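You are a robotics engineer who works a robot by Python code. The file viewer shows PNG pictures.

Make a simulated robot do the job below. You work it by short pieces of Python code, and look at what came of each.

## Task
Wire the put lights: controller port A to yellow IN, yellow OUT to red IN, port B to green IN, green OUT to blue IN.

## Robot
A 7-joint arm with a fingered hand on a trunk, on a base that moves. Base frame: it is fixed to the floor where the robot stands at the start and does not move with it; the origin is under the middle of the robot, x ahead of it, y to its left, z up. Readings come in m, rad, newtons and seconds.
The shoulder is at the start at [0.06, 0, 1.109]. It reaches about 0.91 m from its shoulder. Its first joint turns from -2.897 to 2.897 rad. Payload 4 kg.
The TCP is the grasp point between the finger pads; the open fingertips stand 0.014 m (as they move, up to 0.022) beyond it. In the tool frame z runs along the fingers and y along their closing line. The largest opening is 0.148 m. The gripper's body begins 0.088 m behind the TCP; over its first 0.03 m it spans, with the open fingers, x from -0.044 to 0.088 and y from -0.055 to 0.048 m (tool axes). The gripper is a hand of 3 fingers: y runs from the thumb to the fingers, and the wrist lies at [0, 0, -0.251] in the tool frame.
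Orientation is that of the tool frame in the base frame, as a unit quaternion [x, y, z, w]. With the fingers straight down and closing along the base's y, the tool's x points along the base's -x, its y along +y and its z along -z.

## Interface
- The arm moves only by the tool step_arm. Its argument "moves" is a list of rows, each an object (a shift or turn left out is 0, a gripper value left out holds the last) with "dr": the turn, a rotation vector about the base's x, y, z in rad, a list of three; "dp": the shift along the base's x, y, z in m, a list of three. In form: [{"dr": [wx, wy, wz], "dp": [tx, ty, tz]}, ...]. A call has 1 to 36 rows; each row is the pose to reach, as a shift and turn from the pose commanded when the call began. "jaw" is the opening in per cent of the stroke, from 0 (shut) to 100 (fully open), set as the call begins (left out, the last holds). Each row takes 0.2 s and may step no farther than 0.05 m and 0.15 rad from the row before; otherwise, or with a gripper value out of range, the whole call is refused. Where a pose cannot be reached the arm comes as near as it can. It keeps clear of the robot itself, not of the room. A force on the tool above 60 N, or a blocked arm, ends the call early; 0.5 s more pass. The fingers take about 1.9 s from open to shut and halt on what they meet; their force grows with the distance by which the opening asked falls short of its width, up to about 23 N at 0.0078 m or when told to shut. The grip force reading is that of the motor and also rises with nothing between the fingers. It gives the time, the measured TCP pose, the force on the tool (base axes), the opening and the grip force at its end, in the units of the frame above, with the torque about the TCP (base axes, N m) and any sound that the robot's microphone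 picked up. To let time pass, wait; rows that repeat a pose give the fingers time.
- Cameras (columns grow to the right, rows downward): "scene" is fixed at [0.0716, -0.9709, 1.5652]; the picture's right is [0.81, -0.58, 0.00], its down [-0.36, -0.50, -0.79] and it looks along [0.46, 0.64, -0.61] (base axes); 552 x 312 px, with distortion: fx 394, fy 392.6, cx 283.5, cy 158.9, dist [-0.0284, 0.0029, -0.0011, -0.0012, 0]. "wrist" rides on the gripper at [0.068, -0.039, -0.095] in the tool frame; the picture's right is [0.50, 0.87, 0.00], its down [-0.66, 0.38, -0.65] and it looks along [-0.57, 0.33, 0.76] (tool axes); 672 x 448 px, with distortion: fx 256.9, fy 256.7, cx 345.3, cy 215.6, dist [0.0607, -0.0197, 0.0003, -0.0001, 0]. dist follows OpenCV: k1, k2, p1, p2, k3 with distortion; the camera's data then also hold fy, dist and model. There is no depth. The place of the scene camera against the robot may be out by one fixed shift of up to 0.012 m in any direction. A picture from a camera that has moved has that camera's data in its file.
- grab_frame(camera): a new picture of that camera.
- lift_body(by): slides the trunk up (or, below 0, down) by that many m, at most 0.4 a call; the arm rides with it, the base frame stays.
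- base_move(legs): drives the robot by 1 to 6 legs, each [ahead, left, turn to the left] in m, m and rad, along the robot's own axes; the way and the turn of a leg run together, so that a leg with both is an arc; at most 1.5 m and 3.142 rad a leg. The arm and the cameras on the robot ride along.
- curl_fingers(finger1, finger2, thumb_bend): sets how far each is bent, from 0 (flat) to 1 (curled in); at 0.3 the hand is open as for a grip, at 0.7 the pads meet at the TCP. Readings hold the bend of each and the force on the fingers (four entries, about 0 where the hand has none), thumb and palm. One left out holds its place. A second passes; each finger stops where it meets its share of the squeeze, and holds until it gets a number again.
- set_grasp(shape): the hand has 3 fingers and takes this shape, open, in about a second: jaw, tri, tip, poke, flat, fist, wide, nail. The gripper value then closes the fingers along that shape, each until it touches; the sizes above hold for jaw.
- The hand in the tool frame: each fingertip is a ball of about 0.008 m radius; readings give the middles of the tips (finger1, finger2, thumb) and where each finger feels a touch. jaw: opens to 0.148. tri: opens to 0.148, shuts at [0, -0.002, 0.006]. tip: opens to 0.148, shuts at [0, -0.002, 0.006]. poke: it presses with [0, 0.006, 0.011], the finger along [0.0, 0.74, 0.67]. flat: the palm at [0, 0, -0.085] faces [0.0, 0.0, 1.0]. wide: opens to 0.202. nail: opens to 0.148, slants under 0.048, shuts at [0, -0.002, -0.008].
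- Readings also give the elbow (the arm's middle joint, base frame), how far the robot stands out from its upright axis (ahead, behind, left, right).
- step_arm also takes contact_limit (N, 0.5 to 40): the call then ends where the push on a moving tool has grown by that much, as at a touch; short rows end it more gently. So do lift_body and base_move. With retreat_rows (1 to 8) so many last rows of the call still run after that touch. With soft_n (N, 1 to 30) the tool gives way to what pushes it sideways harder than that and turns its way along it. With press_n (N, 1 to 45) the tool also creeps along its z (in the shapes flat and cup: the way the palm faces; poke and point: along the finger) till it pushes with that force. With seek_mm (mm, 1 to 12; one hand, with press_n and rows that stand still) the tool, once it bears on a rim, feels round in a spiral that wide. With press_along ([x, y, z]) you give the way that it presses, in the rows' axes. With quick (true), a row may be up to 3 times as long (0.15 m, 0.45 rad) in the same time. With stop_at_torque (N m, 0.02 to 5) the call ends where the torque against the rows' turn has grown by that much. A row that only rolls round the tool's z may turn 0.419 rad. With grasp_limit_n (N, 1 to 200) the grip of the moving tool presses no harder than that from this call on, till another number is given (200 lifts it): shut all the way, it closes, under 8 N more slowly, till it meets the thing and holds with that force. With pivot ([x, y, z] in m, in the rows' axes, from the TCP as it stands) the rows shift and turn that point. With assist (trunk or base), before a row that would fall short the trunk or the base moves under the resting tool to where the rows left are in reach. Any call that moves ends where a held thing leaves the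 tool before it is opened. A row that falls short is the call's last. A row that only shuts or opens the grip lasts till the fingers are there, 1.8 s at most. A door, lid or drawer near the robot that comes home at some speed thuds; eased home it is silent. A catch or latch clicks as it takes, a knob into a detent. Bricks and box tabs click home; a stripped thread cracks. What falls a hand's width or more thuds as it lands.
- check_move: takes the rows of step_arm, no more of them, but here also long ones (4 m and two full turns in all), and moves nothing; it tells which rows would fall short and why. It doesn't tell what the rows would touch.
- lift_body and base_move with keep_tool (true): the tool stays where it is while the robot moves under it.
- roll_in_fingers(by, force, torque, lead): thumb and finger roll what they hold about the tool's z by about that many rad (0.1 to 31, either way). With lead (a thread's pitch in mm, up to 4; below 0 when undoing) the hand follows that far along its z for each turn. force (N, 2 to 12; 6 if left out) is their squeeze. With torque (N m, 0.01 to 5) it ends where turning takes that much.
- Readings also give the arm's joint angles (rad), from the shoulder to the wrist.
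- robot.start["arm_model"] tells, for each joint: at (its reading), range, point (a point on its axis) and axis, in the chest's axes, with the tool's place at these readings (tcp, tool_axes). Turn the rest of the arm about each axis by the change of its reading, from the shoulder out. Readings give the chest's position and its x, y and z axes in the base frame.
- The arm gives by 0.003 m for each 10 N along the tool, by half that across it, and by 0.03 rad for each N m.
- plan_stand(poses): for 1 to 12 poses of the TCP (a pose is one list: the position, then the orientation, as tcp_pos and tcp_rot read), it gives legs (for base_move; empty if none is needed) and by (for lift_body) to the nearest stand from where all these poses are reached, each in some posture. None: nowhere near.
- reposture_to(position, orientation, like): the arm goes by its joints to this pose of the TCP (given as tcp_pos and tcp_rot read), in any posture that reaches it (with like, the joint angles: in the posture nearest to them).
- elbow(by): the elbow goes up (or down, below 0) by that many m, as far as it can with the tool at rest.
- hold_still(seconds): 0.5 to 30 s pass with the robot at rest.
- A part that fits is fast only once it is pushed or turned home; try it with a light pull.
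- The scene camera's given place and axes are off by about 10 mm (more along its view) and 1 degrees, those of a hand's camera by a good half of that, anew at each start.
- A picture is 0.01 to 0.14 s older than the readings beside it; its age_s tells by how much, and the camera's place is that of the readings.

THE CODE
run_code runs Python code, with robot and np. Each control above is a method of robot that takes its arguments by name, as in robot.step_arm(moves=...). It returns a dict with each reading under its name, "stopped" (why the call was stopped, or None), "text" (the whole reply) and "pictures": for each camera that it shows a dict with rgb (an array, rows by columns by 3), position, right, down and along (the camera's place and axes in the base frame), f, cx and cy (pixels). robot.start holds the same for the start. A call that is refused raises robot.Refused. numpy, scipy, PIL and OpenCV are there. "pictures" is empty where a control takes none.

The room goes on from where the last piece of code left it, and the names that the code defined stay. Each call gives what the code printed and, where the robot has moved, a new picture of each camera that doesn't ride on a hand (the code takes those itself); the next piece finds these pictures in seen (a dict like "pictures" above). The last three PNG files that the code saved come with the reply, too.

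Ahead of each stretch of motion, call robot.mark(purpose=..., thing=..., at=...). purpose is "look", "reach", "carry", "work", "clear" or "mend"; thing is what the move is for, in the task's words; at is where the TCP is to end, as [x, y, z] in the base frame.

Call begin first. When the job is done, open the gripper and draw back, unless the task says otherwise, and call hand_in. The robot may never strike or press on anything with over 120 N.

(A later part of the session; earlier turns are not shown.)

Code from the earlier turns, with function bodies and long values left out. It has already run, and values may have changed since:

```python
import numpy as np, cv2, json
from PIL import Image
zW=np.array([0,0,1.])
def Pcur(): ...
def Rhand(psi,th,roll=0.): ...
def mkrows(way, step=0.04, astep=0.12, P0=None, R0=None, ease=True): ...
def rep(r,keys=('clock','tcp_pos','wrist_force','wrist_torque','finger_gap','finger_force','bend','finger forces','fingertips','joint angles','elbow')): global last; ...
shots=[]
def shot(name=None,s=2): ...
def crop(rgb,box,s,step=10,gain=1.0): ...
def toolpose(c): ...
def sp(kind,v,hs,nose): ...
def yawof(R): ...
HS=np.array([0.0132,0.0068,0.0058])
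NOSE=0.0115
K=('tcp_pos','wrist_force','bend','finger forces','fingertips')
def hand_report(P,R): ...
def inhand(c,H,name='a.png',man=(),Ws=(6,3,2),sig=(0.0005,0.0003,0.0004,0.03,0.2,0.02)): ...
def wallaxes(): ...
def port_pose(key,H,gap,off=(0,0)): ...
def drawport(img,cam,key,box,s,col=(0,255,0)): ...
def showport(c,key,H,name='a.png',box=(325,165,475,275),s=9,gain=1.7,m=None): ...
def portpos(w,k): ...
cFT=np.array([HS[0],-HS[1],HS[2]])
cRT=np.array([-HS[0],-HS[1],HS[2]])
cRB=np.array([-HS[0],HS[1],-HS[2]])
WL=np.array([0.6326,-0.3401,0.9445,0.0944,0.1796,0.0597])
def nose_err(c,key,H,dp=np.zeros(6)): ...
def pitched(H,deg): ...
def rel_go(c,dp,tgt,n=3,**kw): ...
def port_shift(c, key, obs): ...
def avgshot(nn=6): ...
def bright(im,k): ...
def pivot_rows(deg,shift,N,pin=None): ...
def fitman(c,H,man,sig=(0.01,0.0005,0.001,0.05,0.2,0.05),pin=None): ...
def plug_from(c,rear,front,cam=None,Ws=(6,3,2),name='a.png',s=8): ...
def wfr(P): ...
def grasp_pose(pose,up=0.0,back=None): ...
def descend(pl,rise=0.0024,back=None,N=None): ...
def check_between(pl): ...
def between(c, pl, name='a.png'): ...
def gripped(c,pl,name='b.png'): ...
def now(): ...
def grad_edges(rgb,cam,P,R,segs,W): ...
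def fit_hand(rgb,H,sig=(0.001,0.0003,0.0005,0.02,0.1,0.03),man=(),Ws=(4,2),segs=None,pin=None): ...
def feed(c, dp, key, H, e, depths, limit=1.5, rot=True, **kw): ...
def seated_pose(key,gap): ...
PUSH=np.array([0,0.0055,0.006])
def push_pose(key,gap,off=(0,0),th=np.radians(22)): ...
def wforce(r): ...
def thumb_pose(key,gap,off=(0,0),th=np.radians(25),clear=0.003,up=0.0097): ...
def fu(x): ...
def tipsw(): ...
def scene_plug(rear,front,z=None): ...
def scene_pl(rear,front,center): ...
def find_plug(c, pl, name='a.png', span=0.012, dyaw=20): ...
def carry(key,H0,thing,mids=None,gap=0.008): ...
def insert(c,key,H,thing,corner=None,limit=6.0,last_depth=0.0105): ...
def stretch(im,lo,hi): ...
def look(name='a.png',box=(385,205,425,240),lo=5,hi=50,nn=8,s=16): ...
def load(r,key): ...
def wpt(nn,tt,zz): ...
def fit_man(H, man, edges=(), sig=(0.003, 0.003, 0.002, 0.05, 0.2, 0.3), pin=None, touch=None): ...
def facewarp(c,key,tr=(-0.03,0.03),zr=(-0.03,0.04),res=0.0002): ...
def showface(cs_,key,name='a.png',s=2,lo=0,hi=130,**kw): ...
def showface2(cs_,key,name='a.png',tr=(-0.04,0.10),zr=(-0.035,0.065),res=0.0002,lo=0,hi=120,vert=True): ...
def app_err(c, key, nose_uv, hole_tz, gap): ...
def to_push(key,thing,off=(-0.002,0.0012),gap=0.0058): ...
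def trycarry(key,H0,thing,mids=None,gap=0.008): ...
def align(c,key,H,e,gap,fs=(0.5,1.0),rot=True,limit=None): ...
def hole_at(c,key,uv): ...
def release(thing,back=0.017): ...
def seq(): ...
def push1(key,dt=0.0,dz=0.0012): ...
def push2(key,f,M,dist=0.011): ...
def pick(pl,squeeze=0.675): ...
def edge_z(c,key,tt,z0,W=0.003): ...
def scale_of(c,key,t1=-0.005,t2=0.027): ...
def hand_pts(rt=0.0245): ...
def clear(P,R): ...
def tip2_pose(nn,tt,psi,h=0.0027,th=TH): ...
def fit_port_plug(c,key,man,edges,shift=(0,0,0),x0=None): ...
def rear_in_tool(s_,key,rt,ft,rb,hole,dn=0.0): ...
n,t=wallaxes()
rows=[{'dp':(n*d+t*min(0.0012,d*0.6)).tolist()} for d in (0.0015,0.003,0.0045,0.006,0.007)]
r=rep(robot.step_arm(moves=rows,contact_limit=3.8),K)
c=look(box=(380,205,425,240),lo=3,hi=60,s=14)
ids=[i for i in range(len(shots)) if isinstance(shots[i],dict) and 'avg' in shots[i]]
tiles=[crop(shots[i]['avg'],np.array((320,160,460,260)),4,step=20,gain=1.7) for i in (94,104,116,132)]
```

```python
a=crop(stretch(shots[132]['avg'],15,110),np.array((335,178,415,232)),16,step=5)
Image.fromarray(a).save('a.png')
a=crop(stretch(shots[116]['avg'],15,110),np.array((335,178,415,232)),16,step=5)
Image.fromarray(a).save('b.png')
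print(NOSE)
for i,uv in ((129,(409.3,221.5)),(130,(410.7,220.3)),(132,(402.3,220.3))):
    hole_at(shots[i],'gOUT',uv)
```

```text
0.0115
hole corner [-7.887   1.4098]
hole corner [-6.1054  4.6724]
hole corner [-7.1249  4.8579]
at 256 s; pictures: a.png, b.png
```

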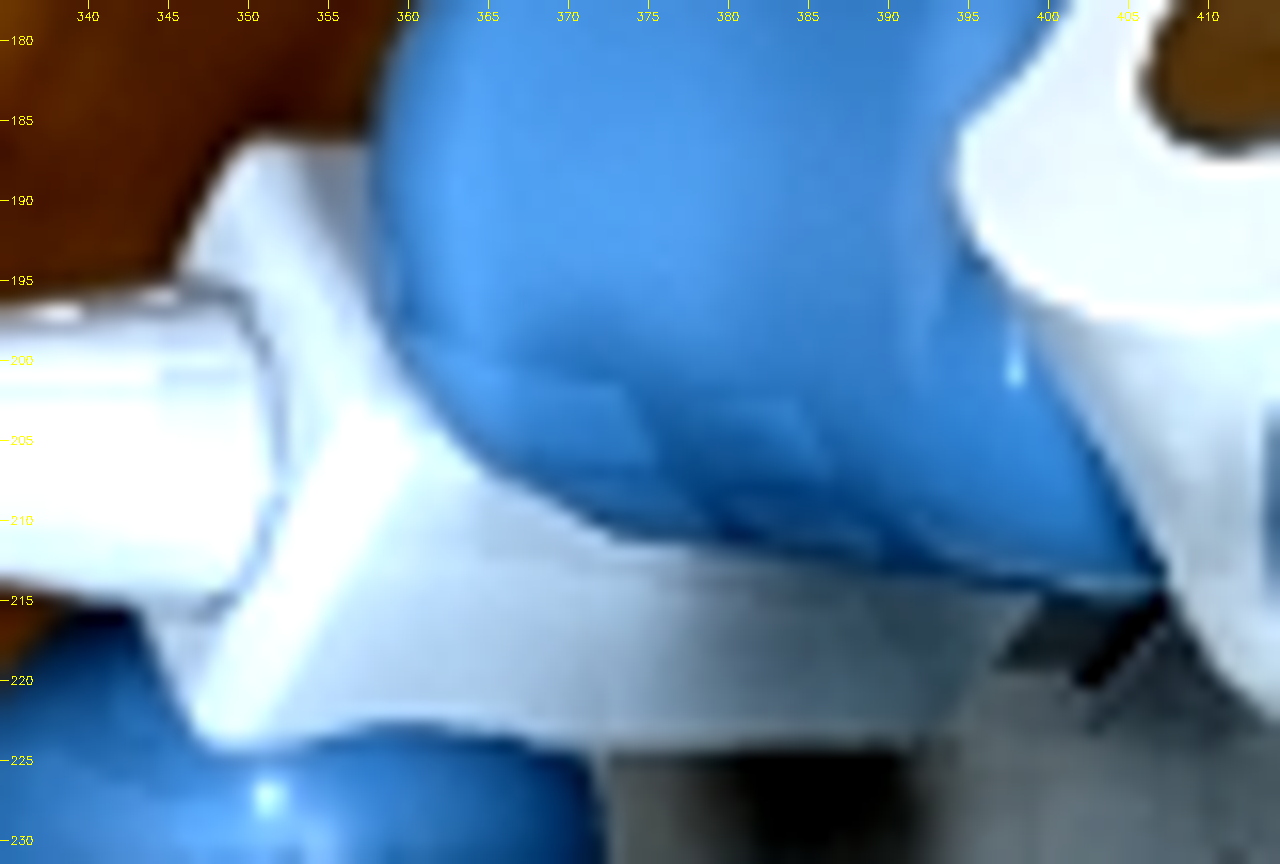

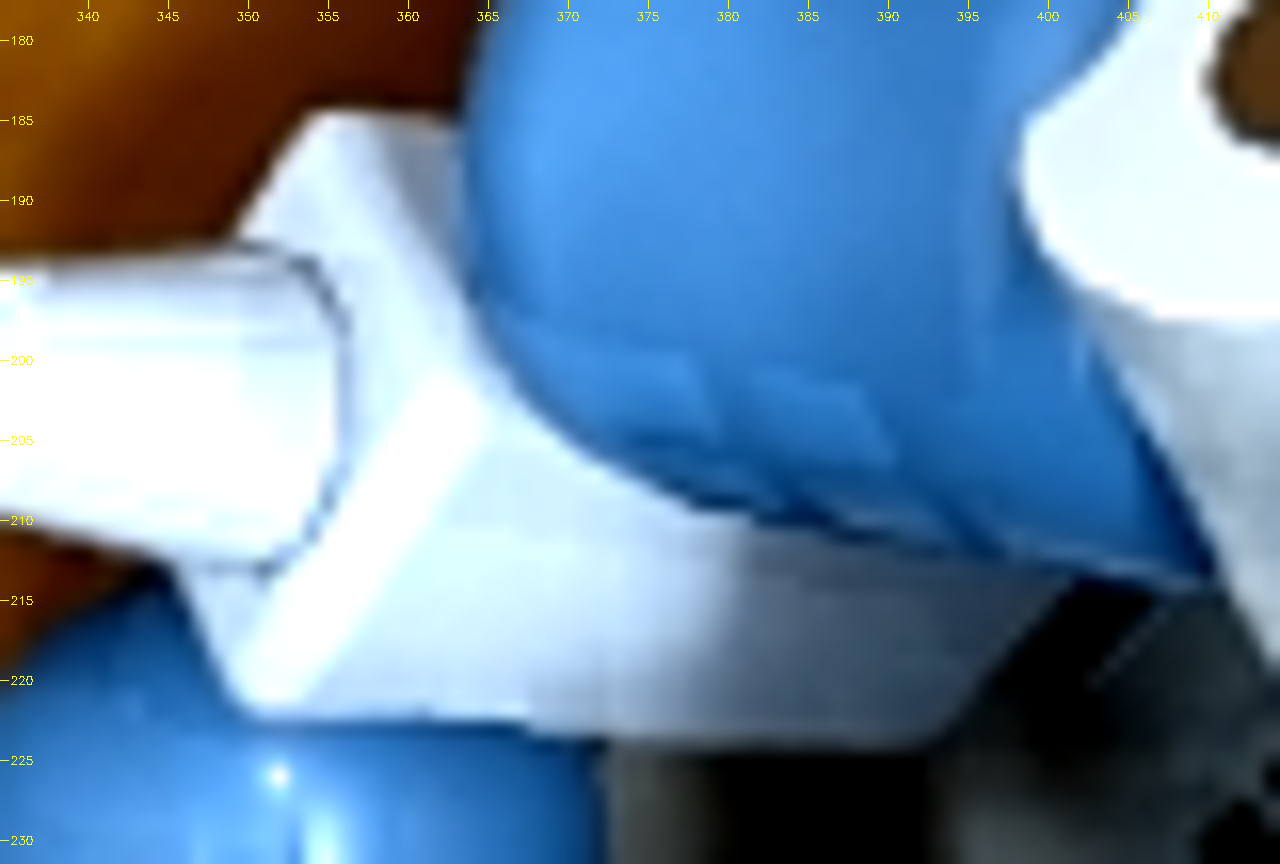

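```python
Pq,Rq=rear_in_tool(shots[132],'gOUT',(347.3,224.5),(393.5,224.3),(350,185.8),(402.3,220.5),dn=0.001)
Pq,Rq=rear_in_tool(shots[132],'gOUT',(347.3,224.5),(393.5,224.3),(350,185.8),(402.3,220.5),dn=0.0)
print('--130')
Image.fromarray(crop(stretch(shots[131]['avg'],15,110),np.array((335,178,415,232)),16,step=5)).save('a.png')
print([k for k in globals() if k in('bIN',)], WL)
try:
    Pq,Rq=rear_in_tool(shots[116],'bIN',(350,222.8),(393,224),(354,184.2),(400,220.5),dn=0.0)
except Exception as ex: print(ex)
```

```text
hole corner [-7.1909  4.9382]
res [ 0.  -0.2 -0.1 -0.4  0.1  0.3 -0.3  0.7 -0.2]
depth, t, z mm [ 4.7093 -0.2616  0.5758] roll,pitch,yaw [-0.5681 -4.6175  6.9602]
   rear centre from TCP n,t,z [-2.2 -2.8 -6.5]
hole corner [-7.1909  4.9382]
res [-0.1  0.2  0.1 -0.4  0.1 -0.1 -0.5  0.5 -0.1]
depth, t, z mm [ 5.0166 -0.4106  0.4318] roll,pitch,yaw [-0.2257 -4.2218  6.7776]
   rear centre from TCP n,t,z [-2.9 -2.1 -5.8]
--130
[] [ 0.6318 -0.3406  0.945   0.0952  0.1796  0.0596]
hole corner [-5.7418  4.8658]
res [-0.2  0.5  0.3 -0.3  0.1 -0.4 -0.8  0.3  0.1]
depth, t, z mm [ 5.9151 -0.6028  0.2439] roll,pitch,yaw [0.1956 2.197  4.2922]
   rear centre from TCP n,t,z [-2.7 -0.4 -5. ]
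at 256 s; pictures: a.png
```

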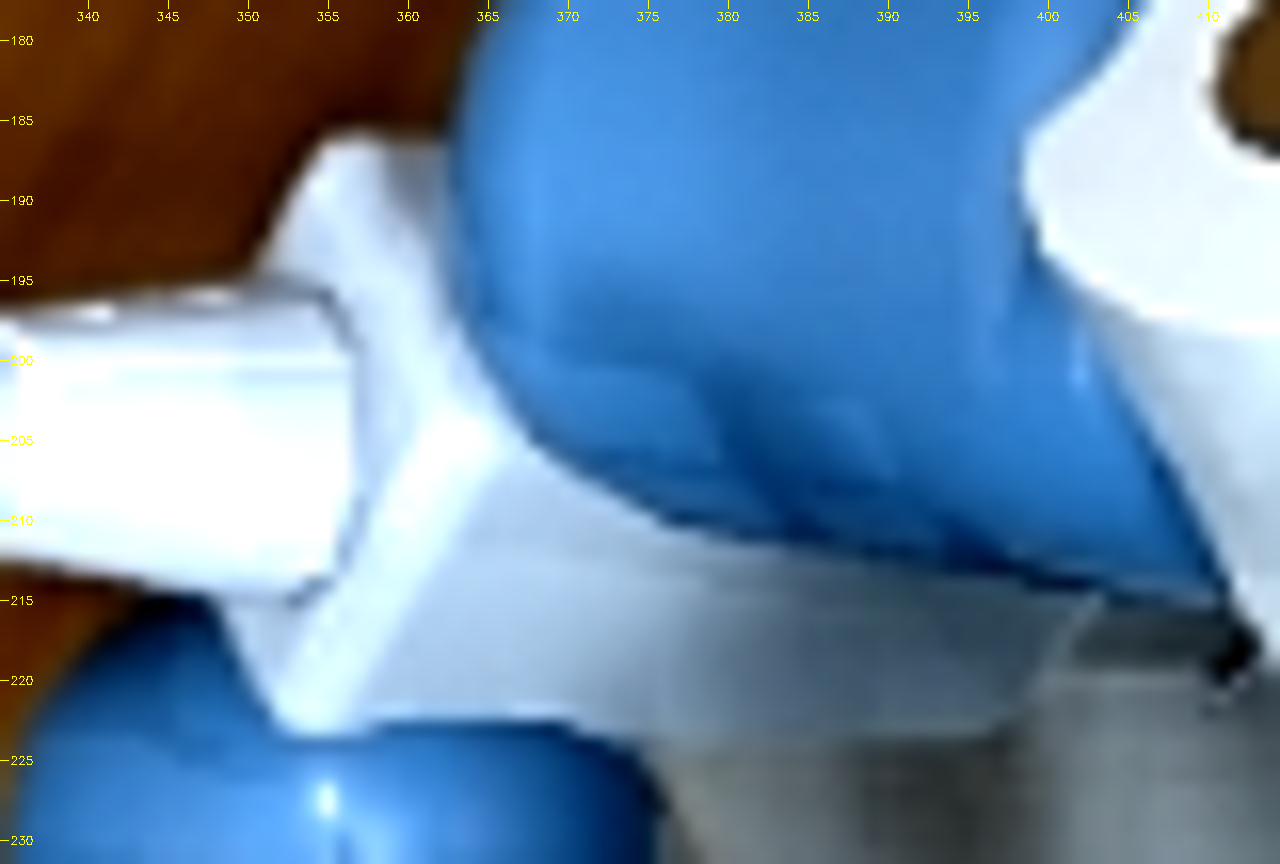

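```python
rows=[{'dp':(n*a+t*b+zW*cz).tolist()} for a,b,cz in ((0.0005,0.0016,0.0007),(0.0015,0.003,0.0014),(0.0025,0.0033,0.0016))]
r=rep(robot.step_arm(moves=rows,contact_limit=3.5),K); wforce(r); tipsw()
c=shot(); c['avg']=avgshot(8)
Image.fromarray(crop(stretch(c['avg'],15,110),np.array((335,178,415,232)),16,step=5)).save('a.png')
```

```text
stopped: None
  tcp_pos [0.5844, -0.546, 0.9505]
  wrist_force [-7.0, 0.1, 0.5]
  bend [0.7, 0.68, 1.0]
  finger forces [8.1, 9.0, 0.1, 0.0, 0.0, 0.0]
  fingertips [[0.011, -0.0004, 0.0044], [-0.0142, 0.0018, 0.0045], [-0.0001, 0.0289, -0.038]]
  > touch: [[0.0061, 0.0012, 0.0042], [-0.0089, 0.0017, 0.0056], -]
  > joints allow a turn about the tool's z of: [2.618, -3.665]
  wrist(wall frame) [-0.1114 -0.2345  1.1796] elbow [-0.394  -0.2955  1.3292]
  force n,t,z [-7.  -0.6  0.5]
tips mid [-0.0246 -0.24    0.0029]
shot 133
frame diff 2.449953939909297
at 257 s; pictures: scene, a.png
```

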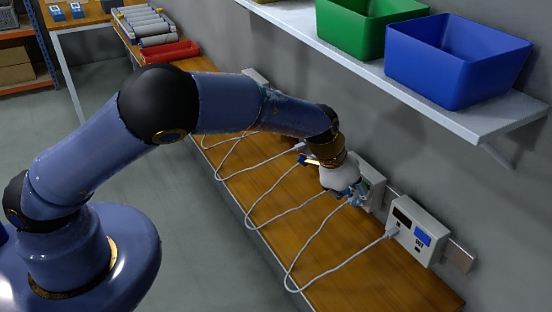

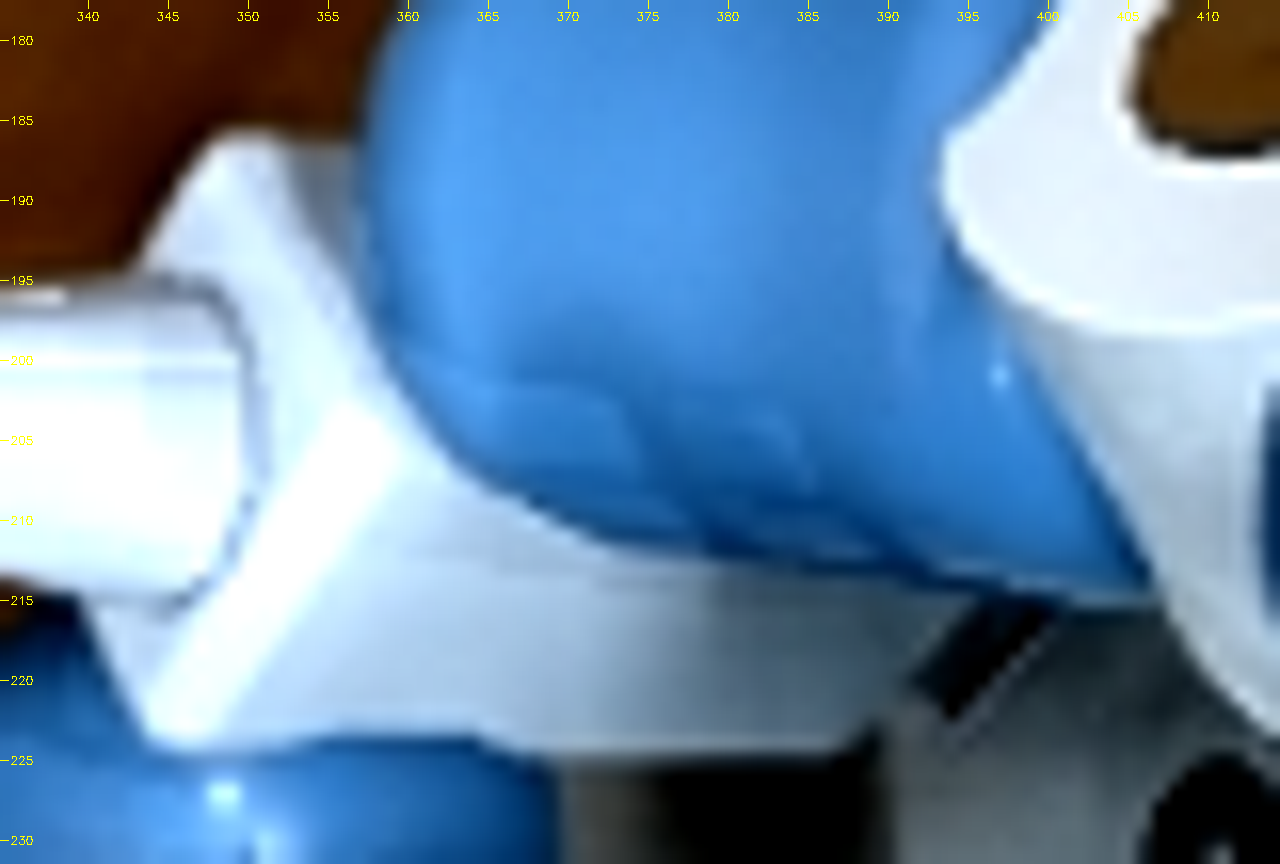

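```python
Pq,Rq=rear_in_tool(shots[133],'gOUT',(344,224.6),(387.3,225),(348.3,185.5),(393.8,222.5),dn=0.001)
rc=Pq-Rq[:,0]*HS[0]
print('rear centre wall',np.round(wfr(rc)*1000,1))
for off,gap in (((-0.001,0.0),0.004),((-0.001,0.0),0.0035)):
    Pp,Rp=push_pose('gOUT',gap,off,th=np.radians(33)); v=rc-Pp
    print(off,gap,np.round(wfr(Pp)*1000,1),'rear from TCP',np.round(np.array([v@n,v@t,v[2]])*1000,1))
print(PUSH)
for i in (84,95,105,117,120):
    Pt,Rt=toolpose(shots[i]); print(i,np.round(wfr(Pt)*1000,1),np.degrees(np.arcsin(Rt[2,1])))
```

```text
hole corner [-6.5758  6.1377]
res [ 0.2 -0.3 -0.2 -0.1 -0.1  0.3  0.1  0.3 -0. ]
depth, t, z mm [6.0722 0.0581 0.2607] roll,pitch,yaw [-0.0668 -1.2738  1.2509]
   rear centre from TCP n,t,z [-3.8 -2.7 -6.3]
rear centre wall [ -30.8 -240.7  945.5]
(-0.001, 0.0) 0.004 [ -47.8 -240.2  947.8] rear from TCP [17.  -0.5 -2.3]
(-0.001, 0.0) 0.0035 [ -47.3 -240.2  947.8] rear from TCP [16.5 -0.5 -2.3]
[0.     0.0055 0.006 ]
84 [-50.5 357.8 950.4] 33.118364452872356
95 [-51.5 -61.  947.9] 32.79760096612841
105 [ -48.9 -183.8  949.1] 32.85814481980286
117 [ -49.5 -360.4  948.9] 33.08711553297469
120 [ -47.8 -363.7  943.6] 33.12313238375498
at 257 s; pictures: none, as the robot has not moved
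```

```python
c=to_push('gOUT','push plug home in green OUT',off=(-0.0012,-0.0004),gap=0.003)
Pt,Rt=toolpose(c); print(np.round(wfr(Pt)*1000,1))
```

```text
stopped: None
  tcp_pos [0.5878, -0.5458, 0.9496]
  wrist_force [-0.1, -1.1, -0.4]
  bend [0.62, 0.62, 1.0]
  finger forces [0.0, 0.0, 0.0, 0.1, 0.0, 0.0]
  fingertips [[0.0203, 0.0115, 0.006], [-0.0197, 0.0109, 0.005], [0.0005, 0.0279, -0.0389]]
  > mean force: [-1.26, -0.15, 0.13]
  wrist(wall frame) [-0.1097 -0.2342  1.1787] elbow [-0.3922 -0.2955  1.3283]
stopped: None
  clock 259.5
  tcp_pos [0.5644, -0.5471, 0.9459]
  wrist_force [0.3, 0.3, 0.2]
  wrist_torque [0.03, 0.04, 0.0]
  finger forces [0.1, 0.1, 0.1, 0.0, 0.1, 0.0]
  fingertips [[0.0203, 0.0115, 0.006], [-0.0197, 0.0109, 0.005], [0.0002, 0.0281, -0.0373]]
  joint angles [-2.094, -0.705, -2.285, 1.93, -1.243, 0.33, 0.749]
  > joints allow a turn about the tool's z of: [2.618, -3.84]
  wrist(wall frame) [-0.1664 -0.243   1.1568] elbow [-0.422  -0.295   1.3515]
  rows 3 off by mm [ 0.0644 -0.707  -0.4938] deg [-0.3451  0.0398  0.0423]
  force n,t,z [0.3 0.3 0.2]
shot 134
frame diff 7.337926055839002
[ -46.6 -240.7  946.9]
at 259 s; pictures: scene, a.png
```

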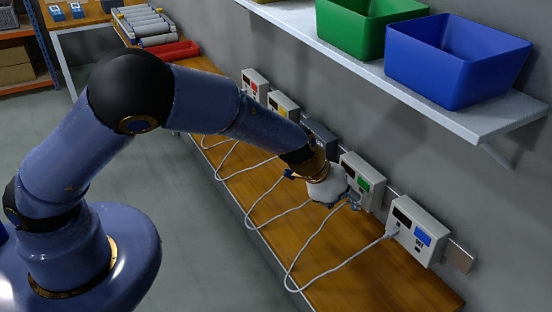

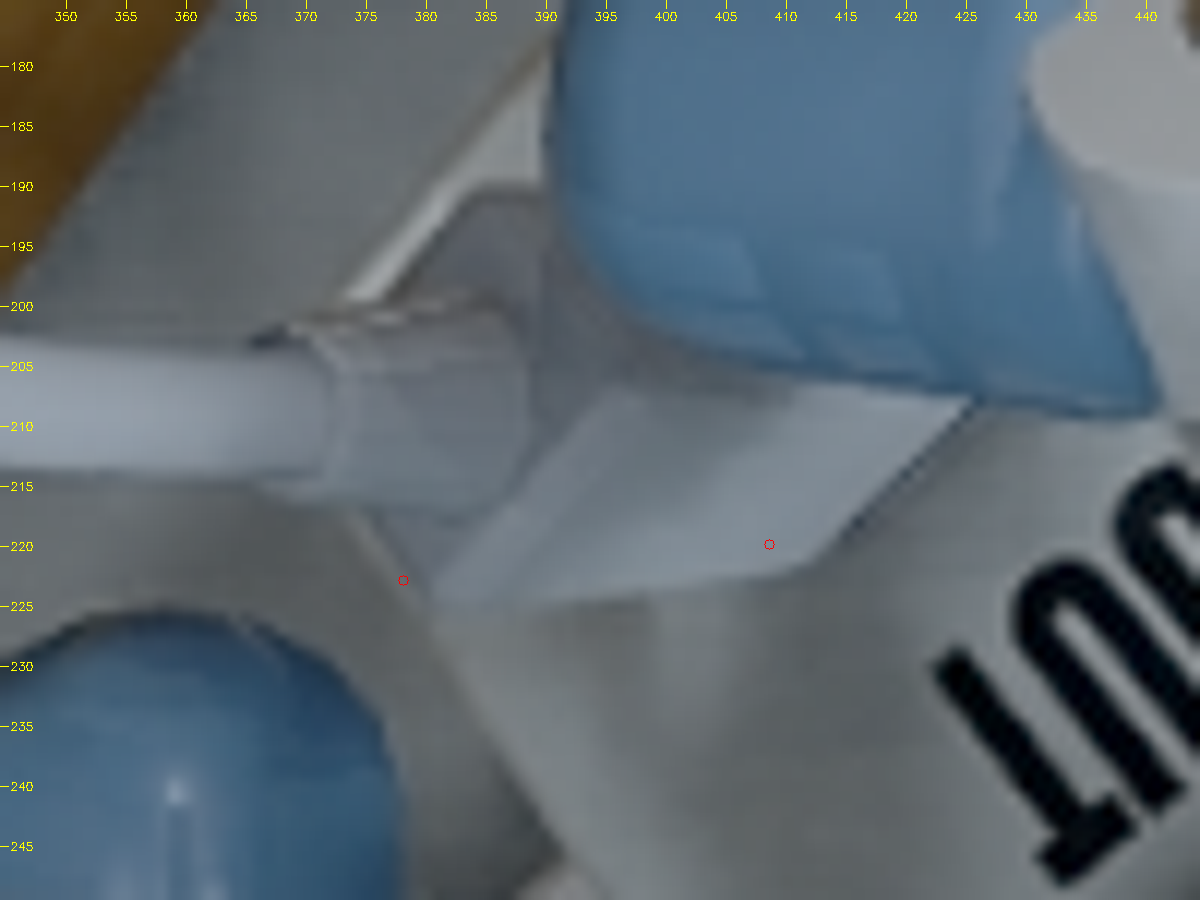

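```python
s_=shots[134]
for sh in ((0.001,-0.0008,0.0008),(0.001,0,0.0015),(0.0,-0.0005,0.0005)):
    Pq,Rq=fit_port_plug(s_,'gOUT',[(cRT,(380.5,225.7)),(cFT,(411.5,222.0)),(cRB,(384,189.8))],[],shift=sh)
    Pt,Rt=toolpose(s_); v=Pq-Rq[:,0]*HS[0]-Pt; print('   rear centre from TCP n,t,z',np.round(np.array([v@n,v@t,v[2]])*1000,1))
tiles=[]
for i in (73,84,95,105,117,120,134):
    a=crop(shots[i]['avg'],np.array((345,175,445,250)),4,step=20,gain=1.7); a=np.ascontiguousarray(a)
    for uv in ((378.1,222.9),(408.6,219.9)): cv2.circle(a,(int((uv[0]-345+.5)*4),int((uv[1]-175+.5)*4)),3,(255,0,0),1)
    cv2.putText(a,str(i),(3,290),cv2.FONT_HERSHEY_SIMPLEX,0.6,(255,0,0),1); tiles.append(a)
while len(tiles)%3: tiles.append(np.zeros_like(tiles[0]))
Image.fromarray(np.vstack([np.hstack(tiles[i:i+3]) for i in range(0,len(tiles),3)])).save('a.png')
```

```text
res [ 0.1 -0.1 -0.   0.1 -0.1  0.   0.1 -0.1  0.1]
depth, t, z mm [ 6.878   0.0959 -0.1167] roll,pitch,yaw [ 0.2823 -0.8946  1.5055]
   rear centre from TCP n,t,z [16.6  0.  -1.8]
res [-0.1  0.3  0.2  0.2 -0.  -0.3 -0.  -0.4  0.2]
depth, t, z mm [ 5.7301 -0.0063 -0.3384] roll,pitch,yaw [ 0.5233 -0.6677  1.4602]
   rear centre from TCP n,t,z [15.4  0.7 -1.2]
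res [ 0.1 -0.  -0.  -0.1 -0.1 -0.  -0.1  0.2  0.1]
depth, t, z mm [ 7.719  -0.1067  0.159 ] roll,pitch,yaw [ 0.3247 -0.7113  1.5485]
   rear centre from TCP n,t,z [16.4  0.1 -1.7]
at 259 s; pictures: a.png
```

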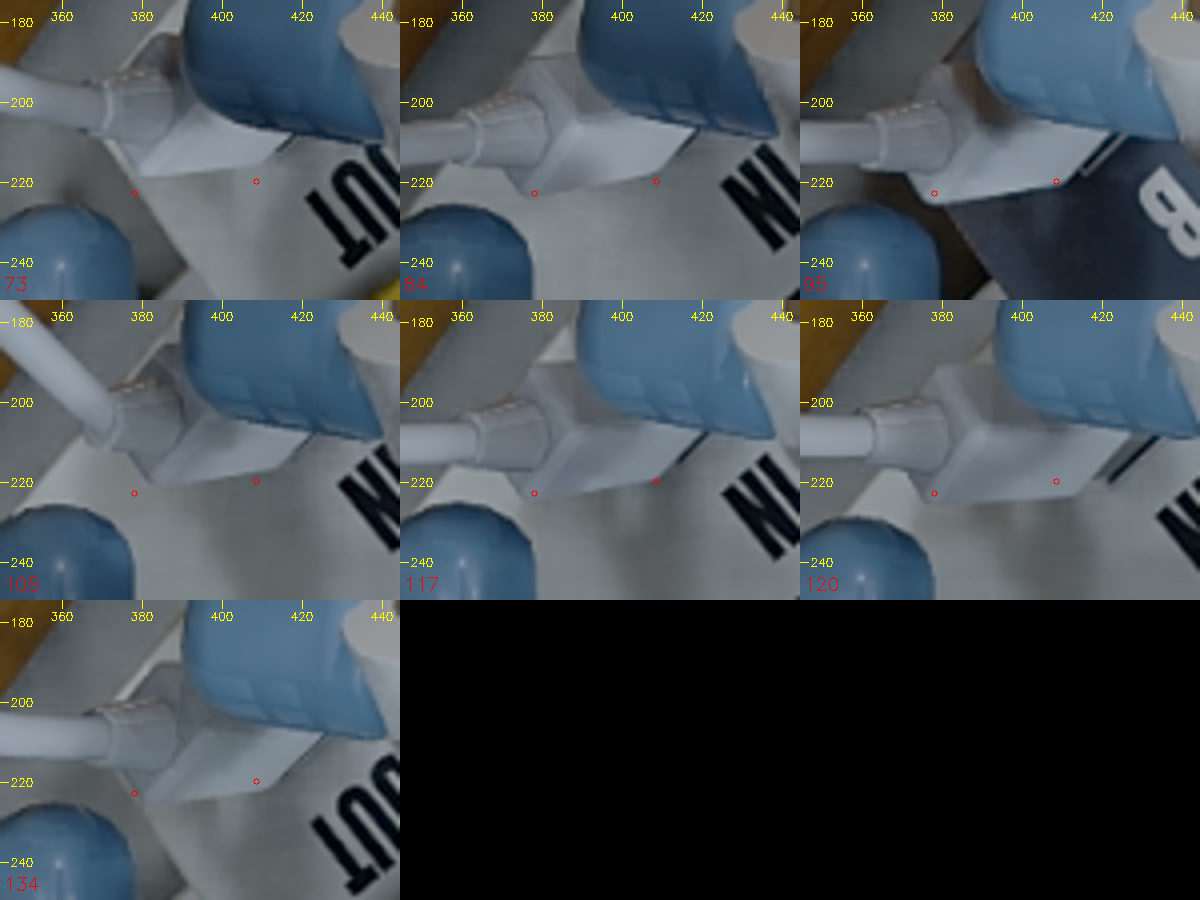

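```python
r=rep(robot.curl_fingers(finger1=0.71,finger2=0.71),K); wforce(r); tipsw()
ff=r['finger forces']
if min(ff[0],ff[1])>=4.0:
    dz=0.001
    rows=[{'dp':(n*d+(zW*dz)*min(1,d/0.008)).tolist()} for d in (0.003,0.006,0.009,0.012,0.012,0.012)]
    r=rep(robot.step_arm(moves=rows,contact_limit=20),K); f,M=load(r,'gOUT'); tipsw()
    print(r['text'][-300:])
c=shot(); c['avg']=avgshot(6); Image.fromarray(crop(c['avg'],np.array((335,170,445,250)),10,step=5,gain=1.7)).save('a.png')
```

```text
stopped: None
  tcp_pos [0.5648, -0.5458, 0.9472]
  wrist_force [2.3, -0.1, 1.0]
  bend [0.68, 0.69, 1.0]
  finger forces [9.4, 7.8, 0.0, 0.0, 0.0, 0.0]
  fingertips [[0.0106, 0.0038, 0.0067], [-0.0094, 0.0031, 0.0064], [0.0, 0.0277, -0.0405]]
  > mean force: [0.89, 0.14, 0.52]
  > touch: [[0.0073, 0.0072, 0.0148], [-0.0029, 0.004, 0.0081], -]
  wrist(wall frame) [-0.1653 -0.2427  1.1566] elbow [-0.4212 -0.2954  1.3507]
  force n,t,z [0.9 0.2 0.5]
tips mid [-0.0402 -0.2393 -0.001 ]
stopped: None
  tcp_pos [0.5709, -0.5476, 0.9485]
  wrist_force [-10.6, 2.4, 0.3]
  bend [0.7, 0.71, 1.0]
  finger forces [14.5, 12.8, 0.0, 0.0, 0.0, 0.0]
  fingertips [[0.0103, -0.0002, 0.0061], [-0.0092, -0.0015, 0.0048], [0.0001, 0.0276, -0.041]]
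  > mean force: [-11.25, 2.11, -0.27]
  > touch: [[0.0065, 0.0018, 0.0127], [-0.006, 0.0008, 0.0094], -]
  > joints allow a turn about the tool's z of: [2.618, -3.84]
  wrist(wall frame) [-0.157  -0.2423  1.1602] elbow [-0.4208 -0.3045  1.3405]
  force n,t,z [-11.4   1.   -0.3]
  moment on the tool about the nose: about t -0.003, about z 0.060  torque [0.07, 0.06, 0.13]
tips mid [-0.0381 -0.2409 -0.    ]
n about the tool's z of: [2.618, -3.84]
trunk travel left (down, up): [-0.545, 0.045]
robot x, y, heading: [-0.0299, -0.3678, -0.002]
stands out: [0.624, 0.304, 0.311, 0.313]
chest position: [-0.0357, -0.3681, 1.1089]
chest axes: [[1.0, 0.0007, 0.001], [-0.0007, 1.0, -0.0002], [-0.001, 0.0002, 1.0]]
shot 135
frame diff 0.7983619880243764
at 262 s; pictures: scene, a.png
```

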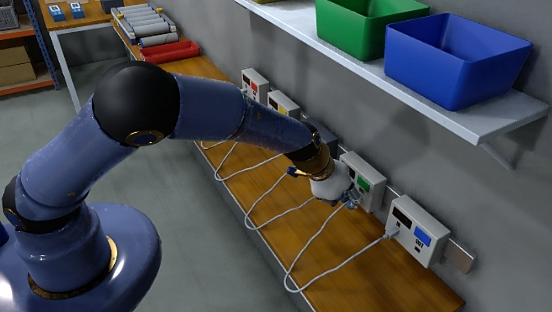

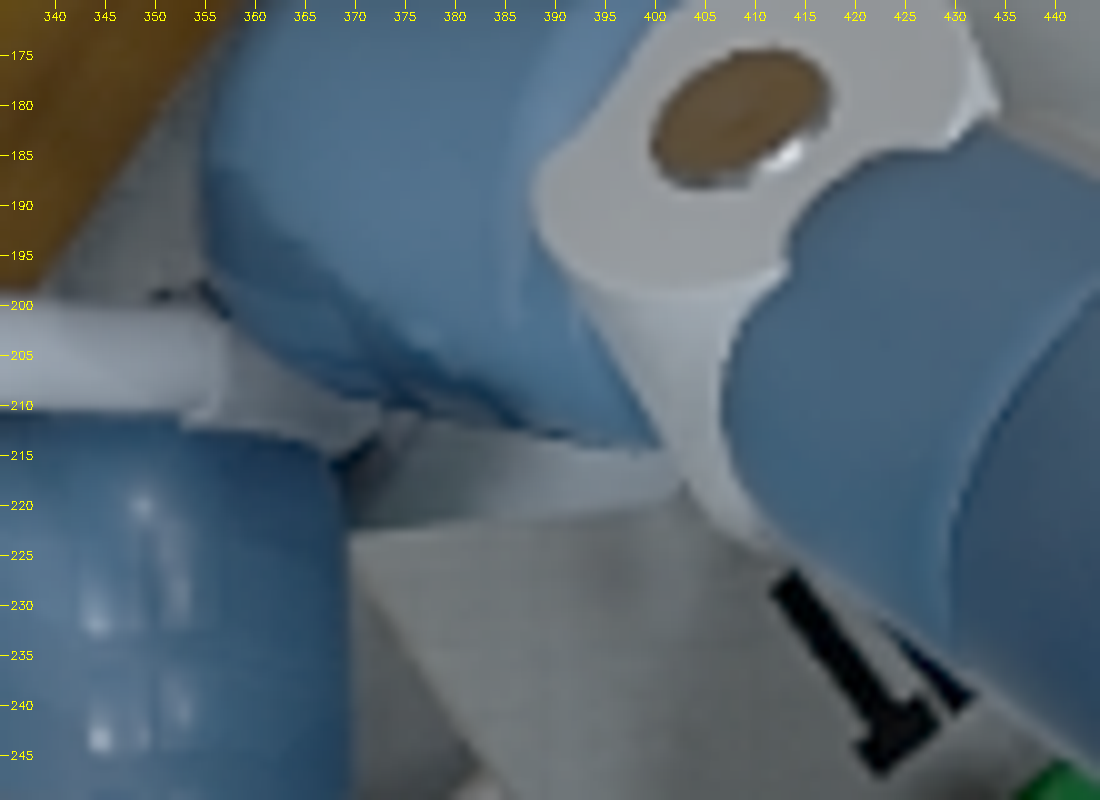

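```python
r=push2('gOUT',f,M)
print([l for l in r['text'].split('\n') if 'heard' in l or 'sound' in l])
c=shot(); c['avg']=avgshot(6); Image.fromarray(crop(c['avg'],np.array((335,170,445,250)),10,step=5,gain=1.7)).save('a.png')
```

```text
stopped: None
  tcp_pos [0.5799, -0.5475, 0.9496]
  wrist_force [-17.9, 3.0, 1.4]
  bend [0.71, 0.72, 1.0]
  finger forces [17.8, 15.8, 0.1, 0.0, 0.1, 0.1]
  fingertips [[0.01, -0.0043, 0.0042], [-0.0095, -0.0045, 0.0027], [0.0001, 0.0276, -0.041]]
  > mean force: [-17.65, 2.85, 1.49]
  > touch: [[0.0073, -0.0013, 0.011], [-0.0057, -0.0029, 0.0067], -]
  > joints allow a turn about the tool's z of: [2.618, -3.665]
  > heard: snap
  wrist(wall frame) [-0.147  -0.2422  1.1598] elbow [-0.4148 -0.307   1.333 ]
  force n,t,z [-17.8   1.2   1.5]
  moment on the tool about the nose: about t 0.066, about z 0.009  torque [0.03, 0.1, 0.07]
tips mid [-0.0329 -0.2402 -0.0004]
['heard: snap']
shot 136
frame diff 1.4551667020975056
at 264 s; pictures: scene, a.png
```

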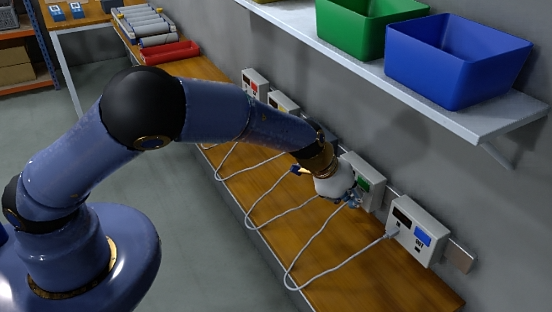

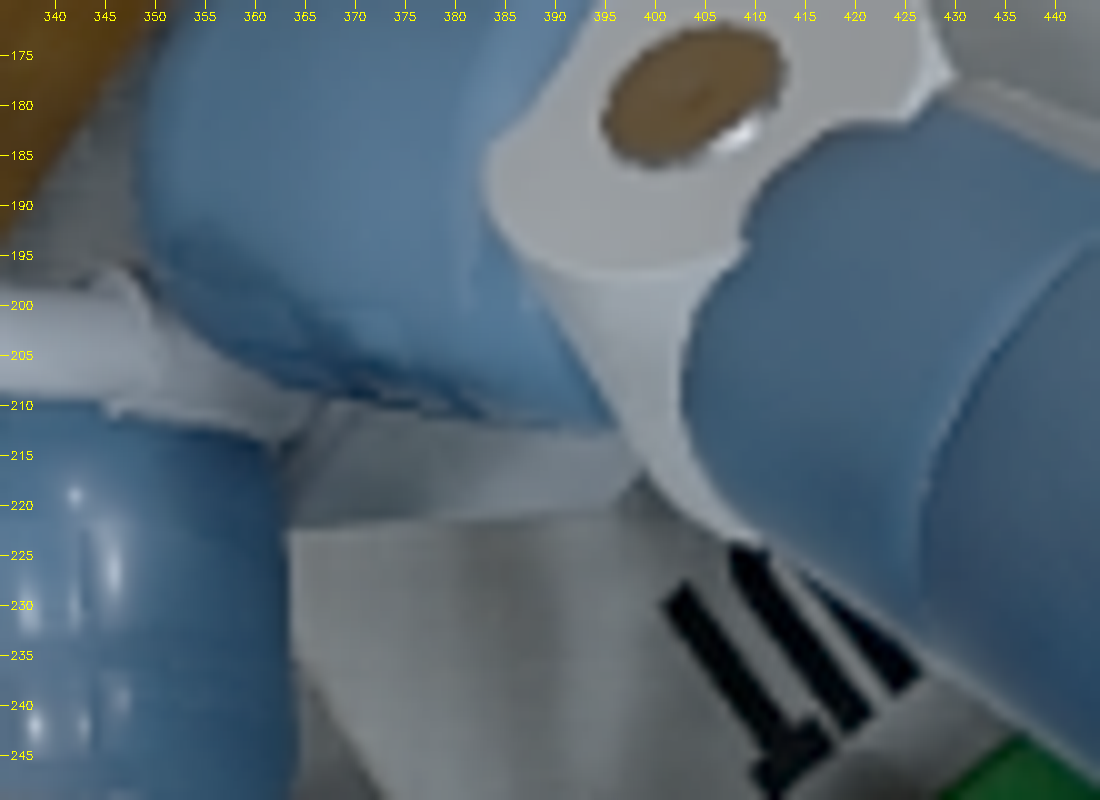

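```python
c=release('plug in green OUT',back=0.018)
```

```text
stopped: None
  tcp_pos [0.5707, -0.5474, 0.9474]
  wrist_force [1.1, 0.0, -0.3]
  bend [0.68, 0.69, 1.0]
  finger forces [10.5, 10.8, 0.1, 0.1, 0.1, 0.0]
  fingertips [[0.0104, 0.0055, 0.0071], [-0.009, 0.0045, 0.0053], [0.0001, 0.0276, -0.041]]
  > touch: [[0.0076, 0.008, 0.0146], [-0.0049, 0.0051, 0.0078], -]
  > joints allow a turn about the tool's z of: [2.618, -3.84]
  wrist(wall frame) [-0.1593 -0.2435  1.1571] elbow [-0.4206 -0.3044  1.3415]
  force n,t,z [ 1.1  0.1 -0.3]
stopped: None
  tcp_pos [0.5702, -0.5476, 0.9477]
  wrist_force [0.1, 1.1, 0.4]
  bend [0.61, 0.61, 1.0]
  finger forces [0.0, 0.0, 0.0, 0.1, 0.1, 0.0]
  fingertips [[0.0209, 0.0124, 0.0059], [-0.0213, 0.0124, 0.0048], [0.0008, 0.0285, -0.0383]]
  > mean force: [0.23, -0.18, -0.05]
  wrist(wall frame) [-0.1602 -0.2433  1.157 ] elbow [-0.4211 -0.304   1.342 ]
shot 137
frame diff 2.6097669536564627
at 266 s; pictures: scene, w.png, b.png
```

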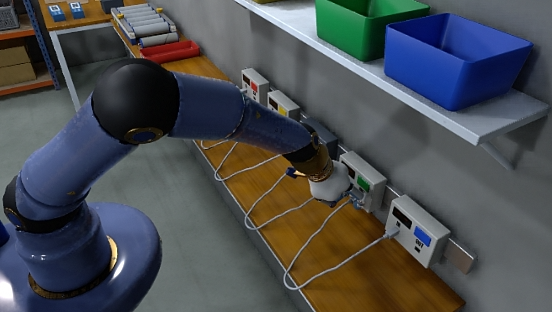

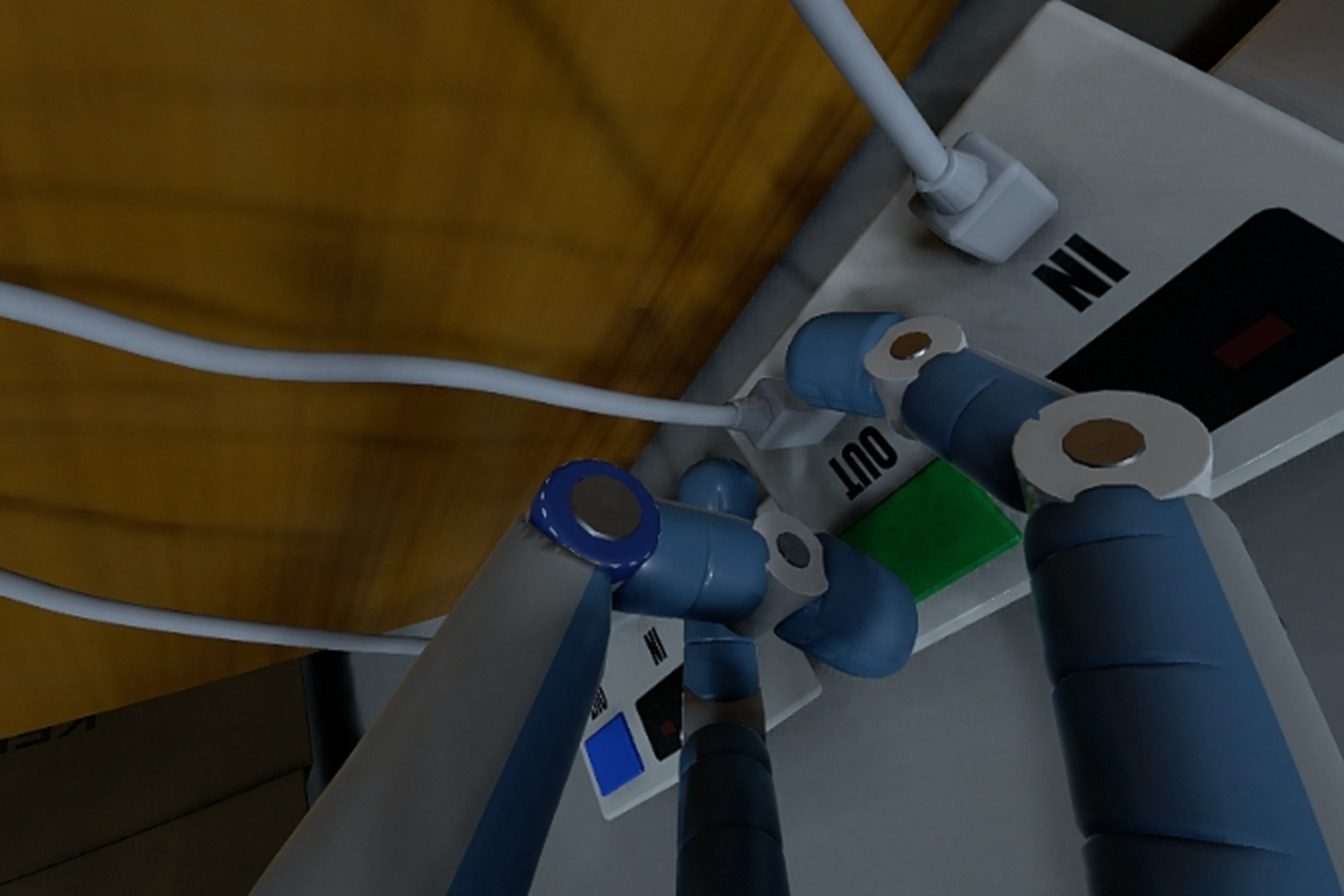

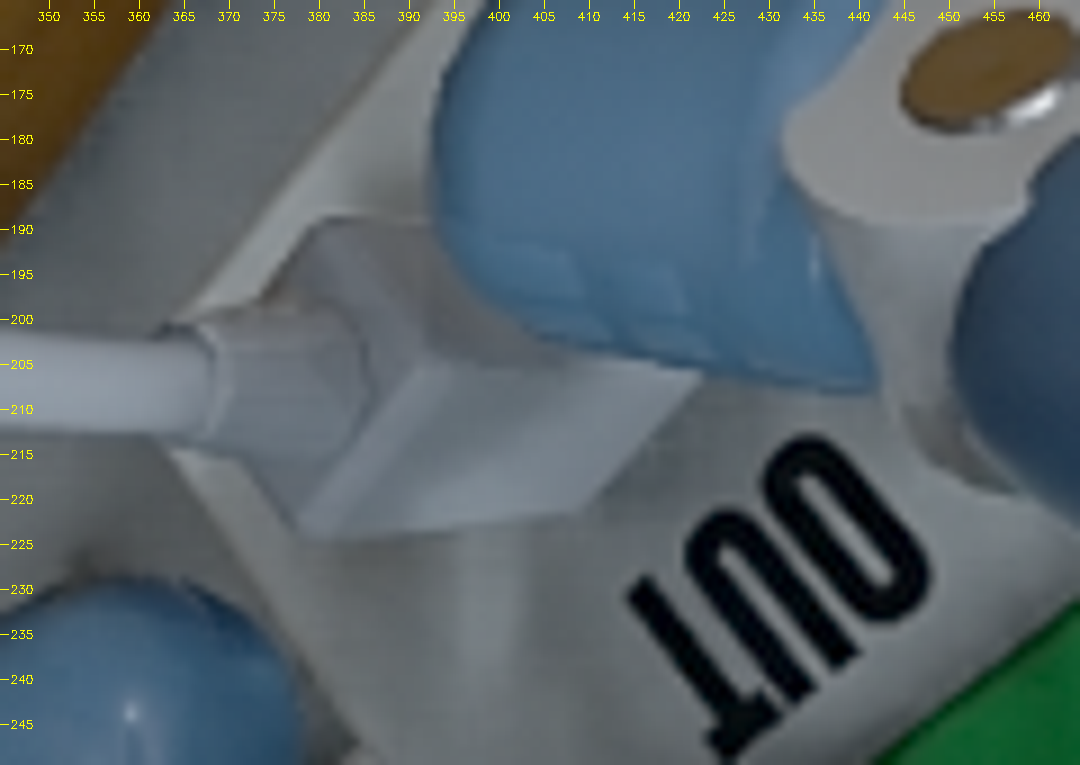

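```python
s_=shots[137]
for sh in ((0.001,-0.0008,0.0008),(0.0,-0.0005,0.0005)):
    Pq,Rq=fit_port_plug(s_,'gOUT',[(cRT,(377.3,224.4)),(cFT,(409,221.3)),(cRB,(380.2,188.3))],[],shift=sh)
P0,R0=now()
P1=wpt(-0.070,-0.238,0.985); R1=R0
P2=wpt(-0.21,-0.10,1.03); R2=Rhand(-WL[3],np.radians(33))
rows=mkrows([(P1,R1),(P2,R2)],0.04,0.12,P0,R0,True)
print(P1,P2,len(rows)); print(robot.check_move(moves=rows)['text'])
for s in np.linspace(0,1,5): print(clear(P0+(P1-P0)*s,R0))
```

```text
res [-0.2  0.3  0.1  0.   0.2 -0.2  0.  -0.4 -0.2]
depth, t, z mm [ 9.6377  0.0328 -0.2946] roll,pitch,yaw [-0.4166 -1.2545  1.4671]
res [-0.2  0.3  0.1 -0.1  0.1 -0.2 -0.2 -0.  -0.2]
depth, t, z mm [10.4973 -0.1824 -0.0157] roll,pitch,yaw [-0.3751 -1.0874  1.5054]
[ 0.5423 -0.5413  0.985 ] [ 0.4161 -0.3906  1.03  ] 7
every row is in reach
fingertips at the last pose, as now bent (base frame): [[0.43, -0.37, 1.032], [0.425, -0.412, 1.032], [0.416, -0.39, 1.078]]
[18.7 20.9 14.6 20.8]
[25.9 25.3 21.8 27.6]
[33.1 30.4 27.1 33.2]
[40.3 37.3 33.4 39.6]
[47.5 44.5 41.7 47.6]
at 266 s; pictures: scene
```

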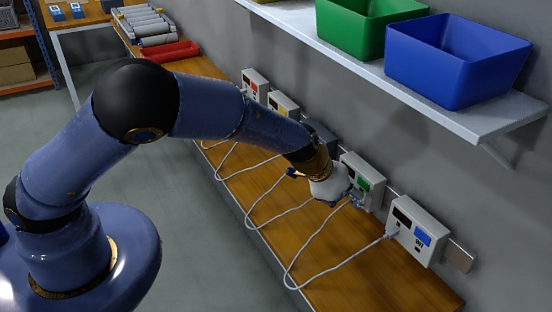

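```python
for i in range(73,79):
    Pt,Rt=toolpose(shots[i]); print(i,np.round(wfr(Pt)*1000,1),round(np.degrees(np.arcsin(Rt[2,1])),1), list(shots[i].keys())[:12])
im137=avgshot(8)
def getim(s_): return s_['avg'] if 'avg' in s_ else s_['rgb']
A=crop(getim(shots[74]),np.array((365,185,455,255)),8,step=5,gain=1.7)
B=crop(im137,np.array((365,185,455,255)),8,step=5,gain=1.7)
Image.fromarray(np.hstack([A,B])).save('a.png')
```

```text
73 [-49.5 119.  951.3] 33.2 ['position', 'right', 'down', 'along', 'f', 'cx', 'cy', 'fy', 'dist', 'model', 'age_s', 'rgb']
74 [-40.4 117.3 949.8] 32.7 ['position', 'right', 'down', 'along', 'f', 'cx', 'cy', 'fy', 'dist', 'model', 'age_s', 'rgb']
75 [-30.1 117.7 952.7] 32.9 ['position', 'right', 'down', 'along', 'f', 'cx', 'cy', 'fy', 'dist', 'model', 'age_s', 'rgb']
76 [-39.  117.9 951. ] 32.9 ['position', 'right', 'down', 'along', 'f', 'cx', 'cy', 'fy', 'dist', 'model', 'age_s', 'rgb']
77 [-130.7  365.3  900. ] 24.1 ['position', 'right', 'down', 'along', 'f', 'cx', 'cy', 'fy', 'dist', 'model', 'age_s', 'rgb']
78 [-131.   369.2  874.6] 24.1 ['position', 'right', 'down', 'along', 'f', 'cx', 'cy', 'fy', 'dist', 'model', 'age_s', 'rgb']
frame diff 0.9626924337443311
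at 266 s; pictures: a.png
```

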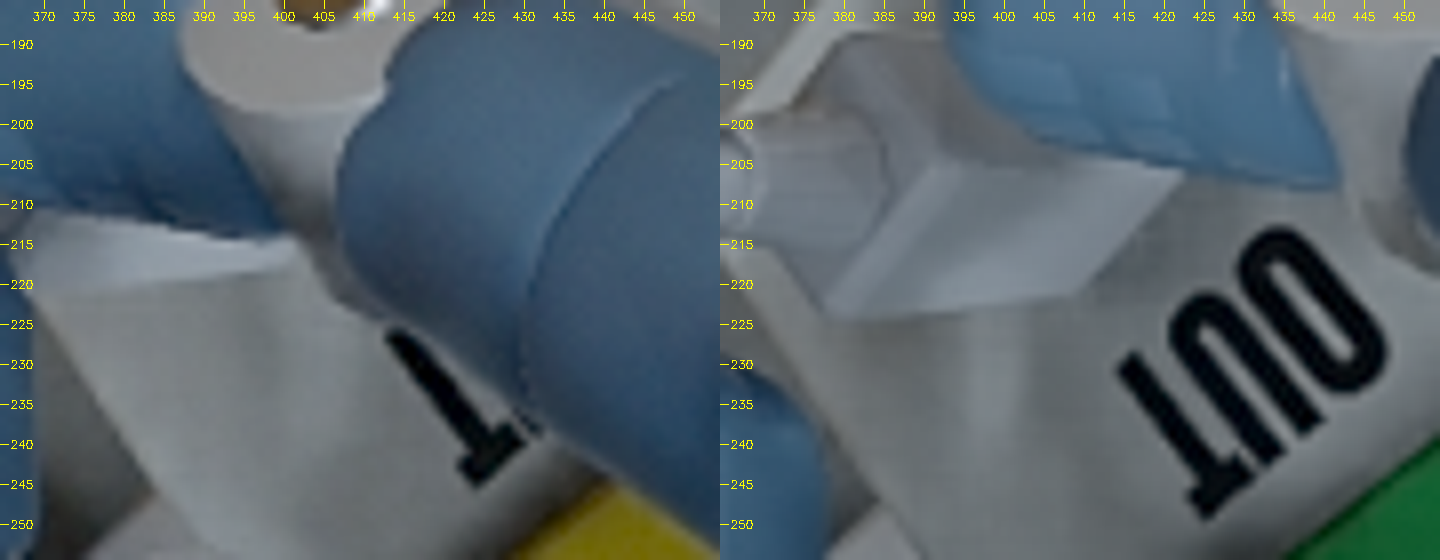

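```python
A=crop(getim(shots[76]),np.array((365,185,455,255)),8,step=5,gain=1.7)
Image.fromarray(np.hstack([A,B])).save('a.png')
```

```text
at 266 s; pictures: a.png
```

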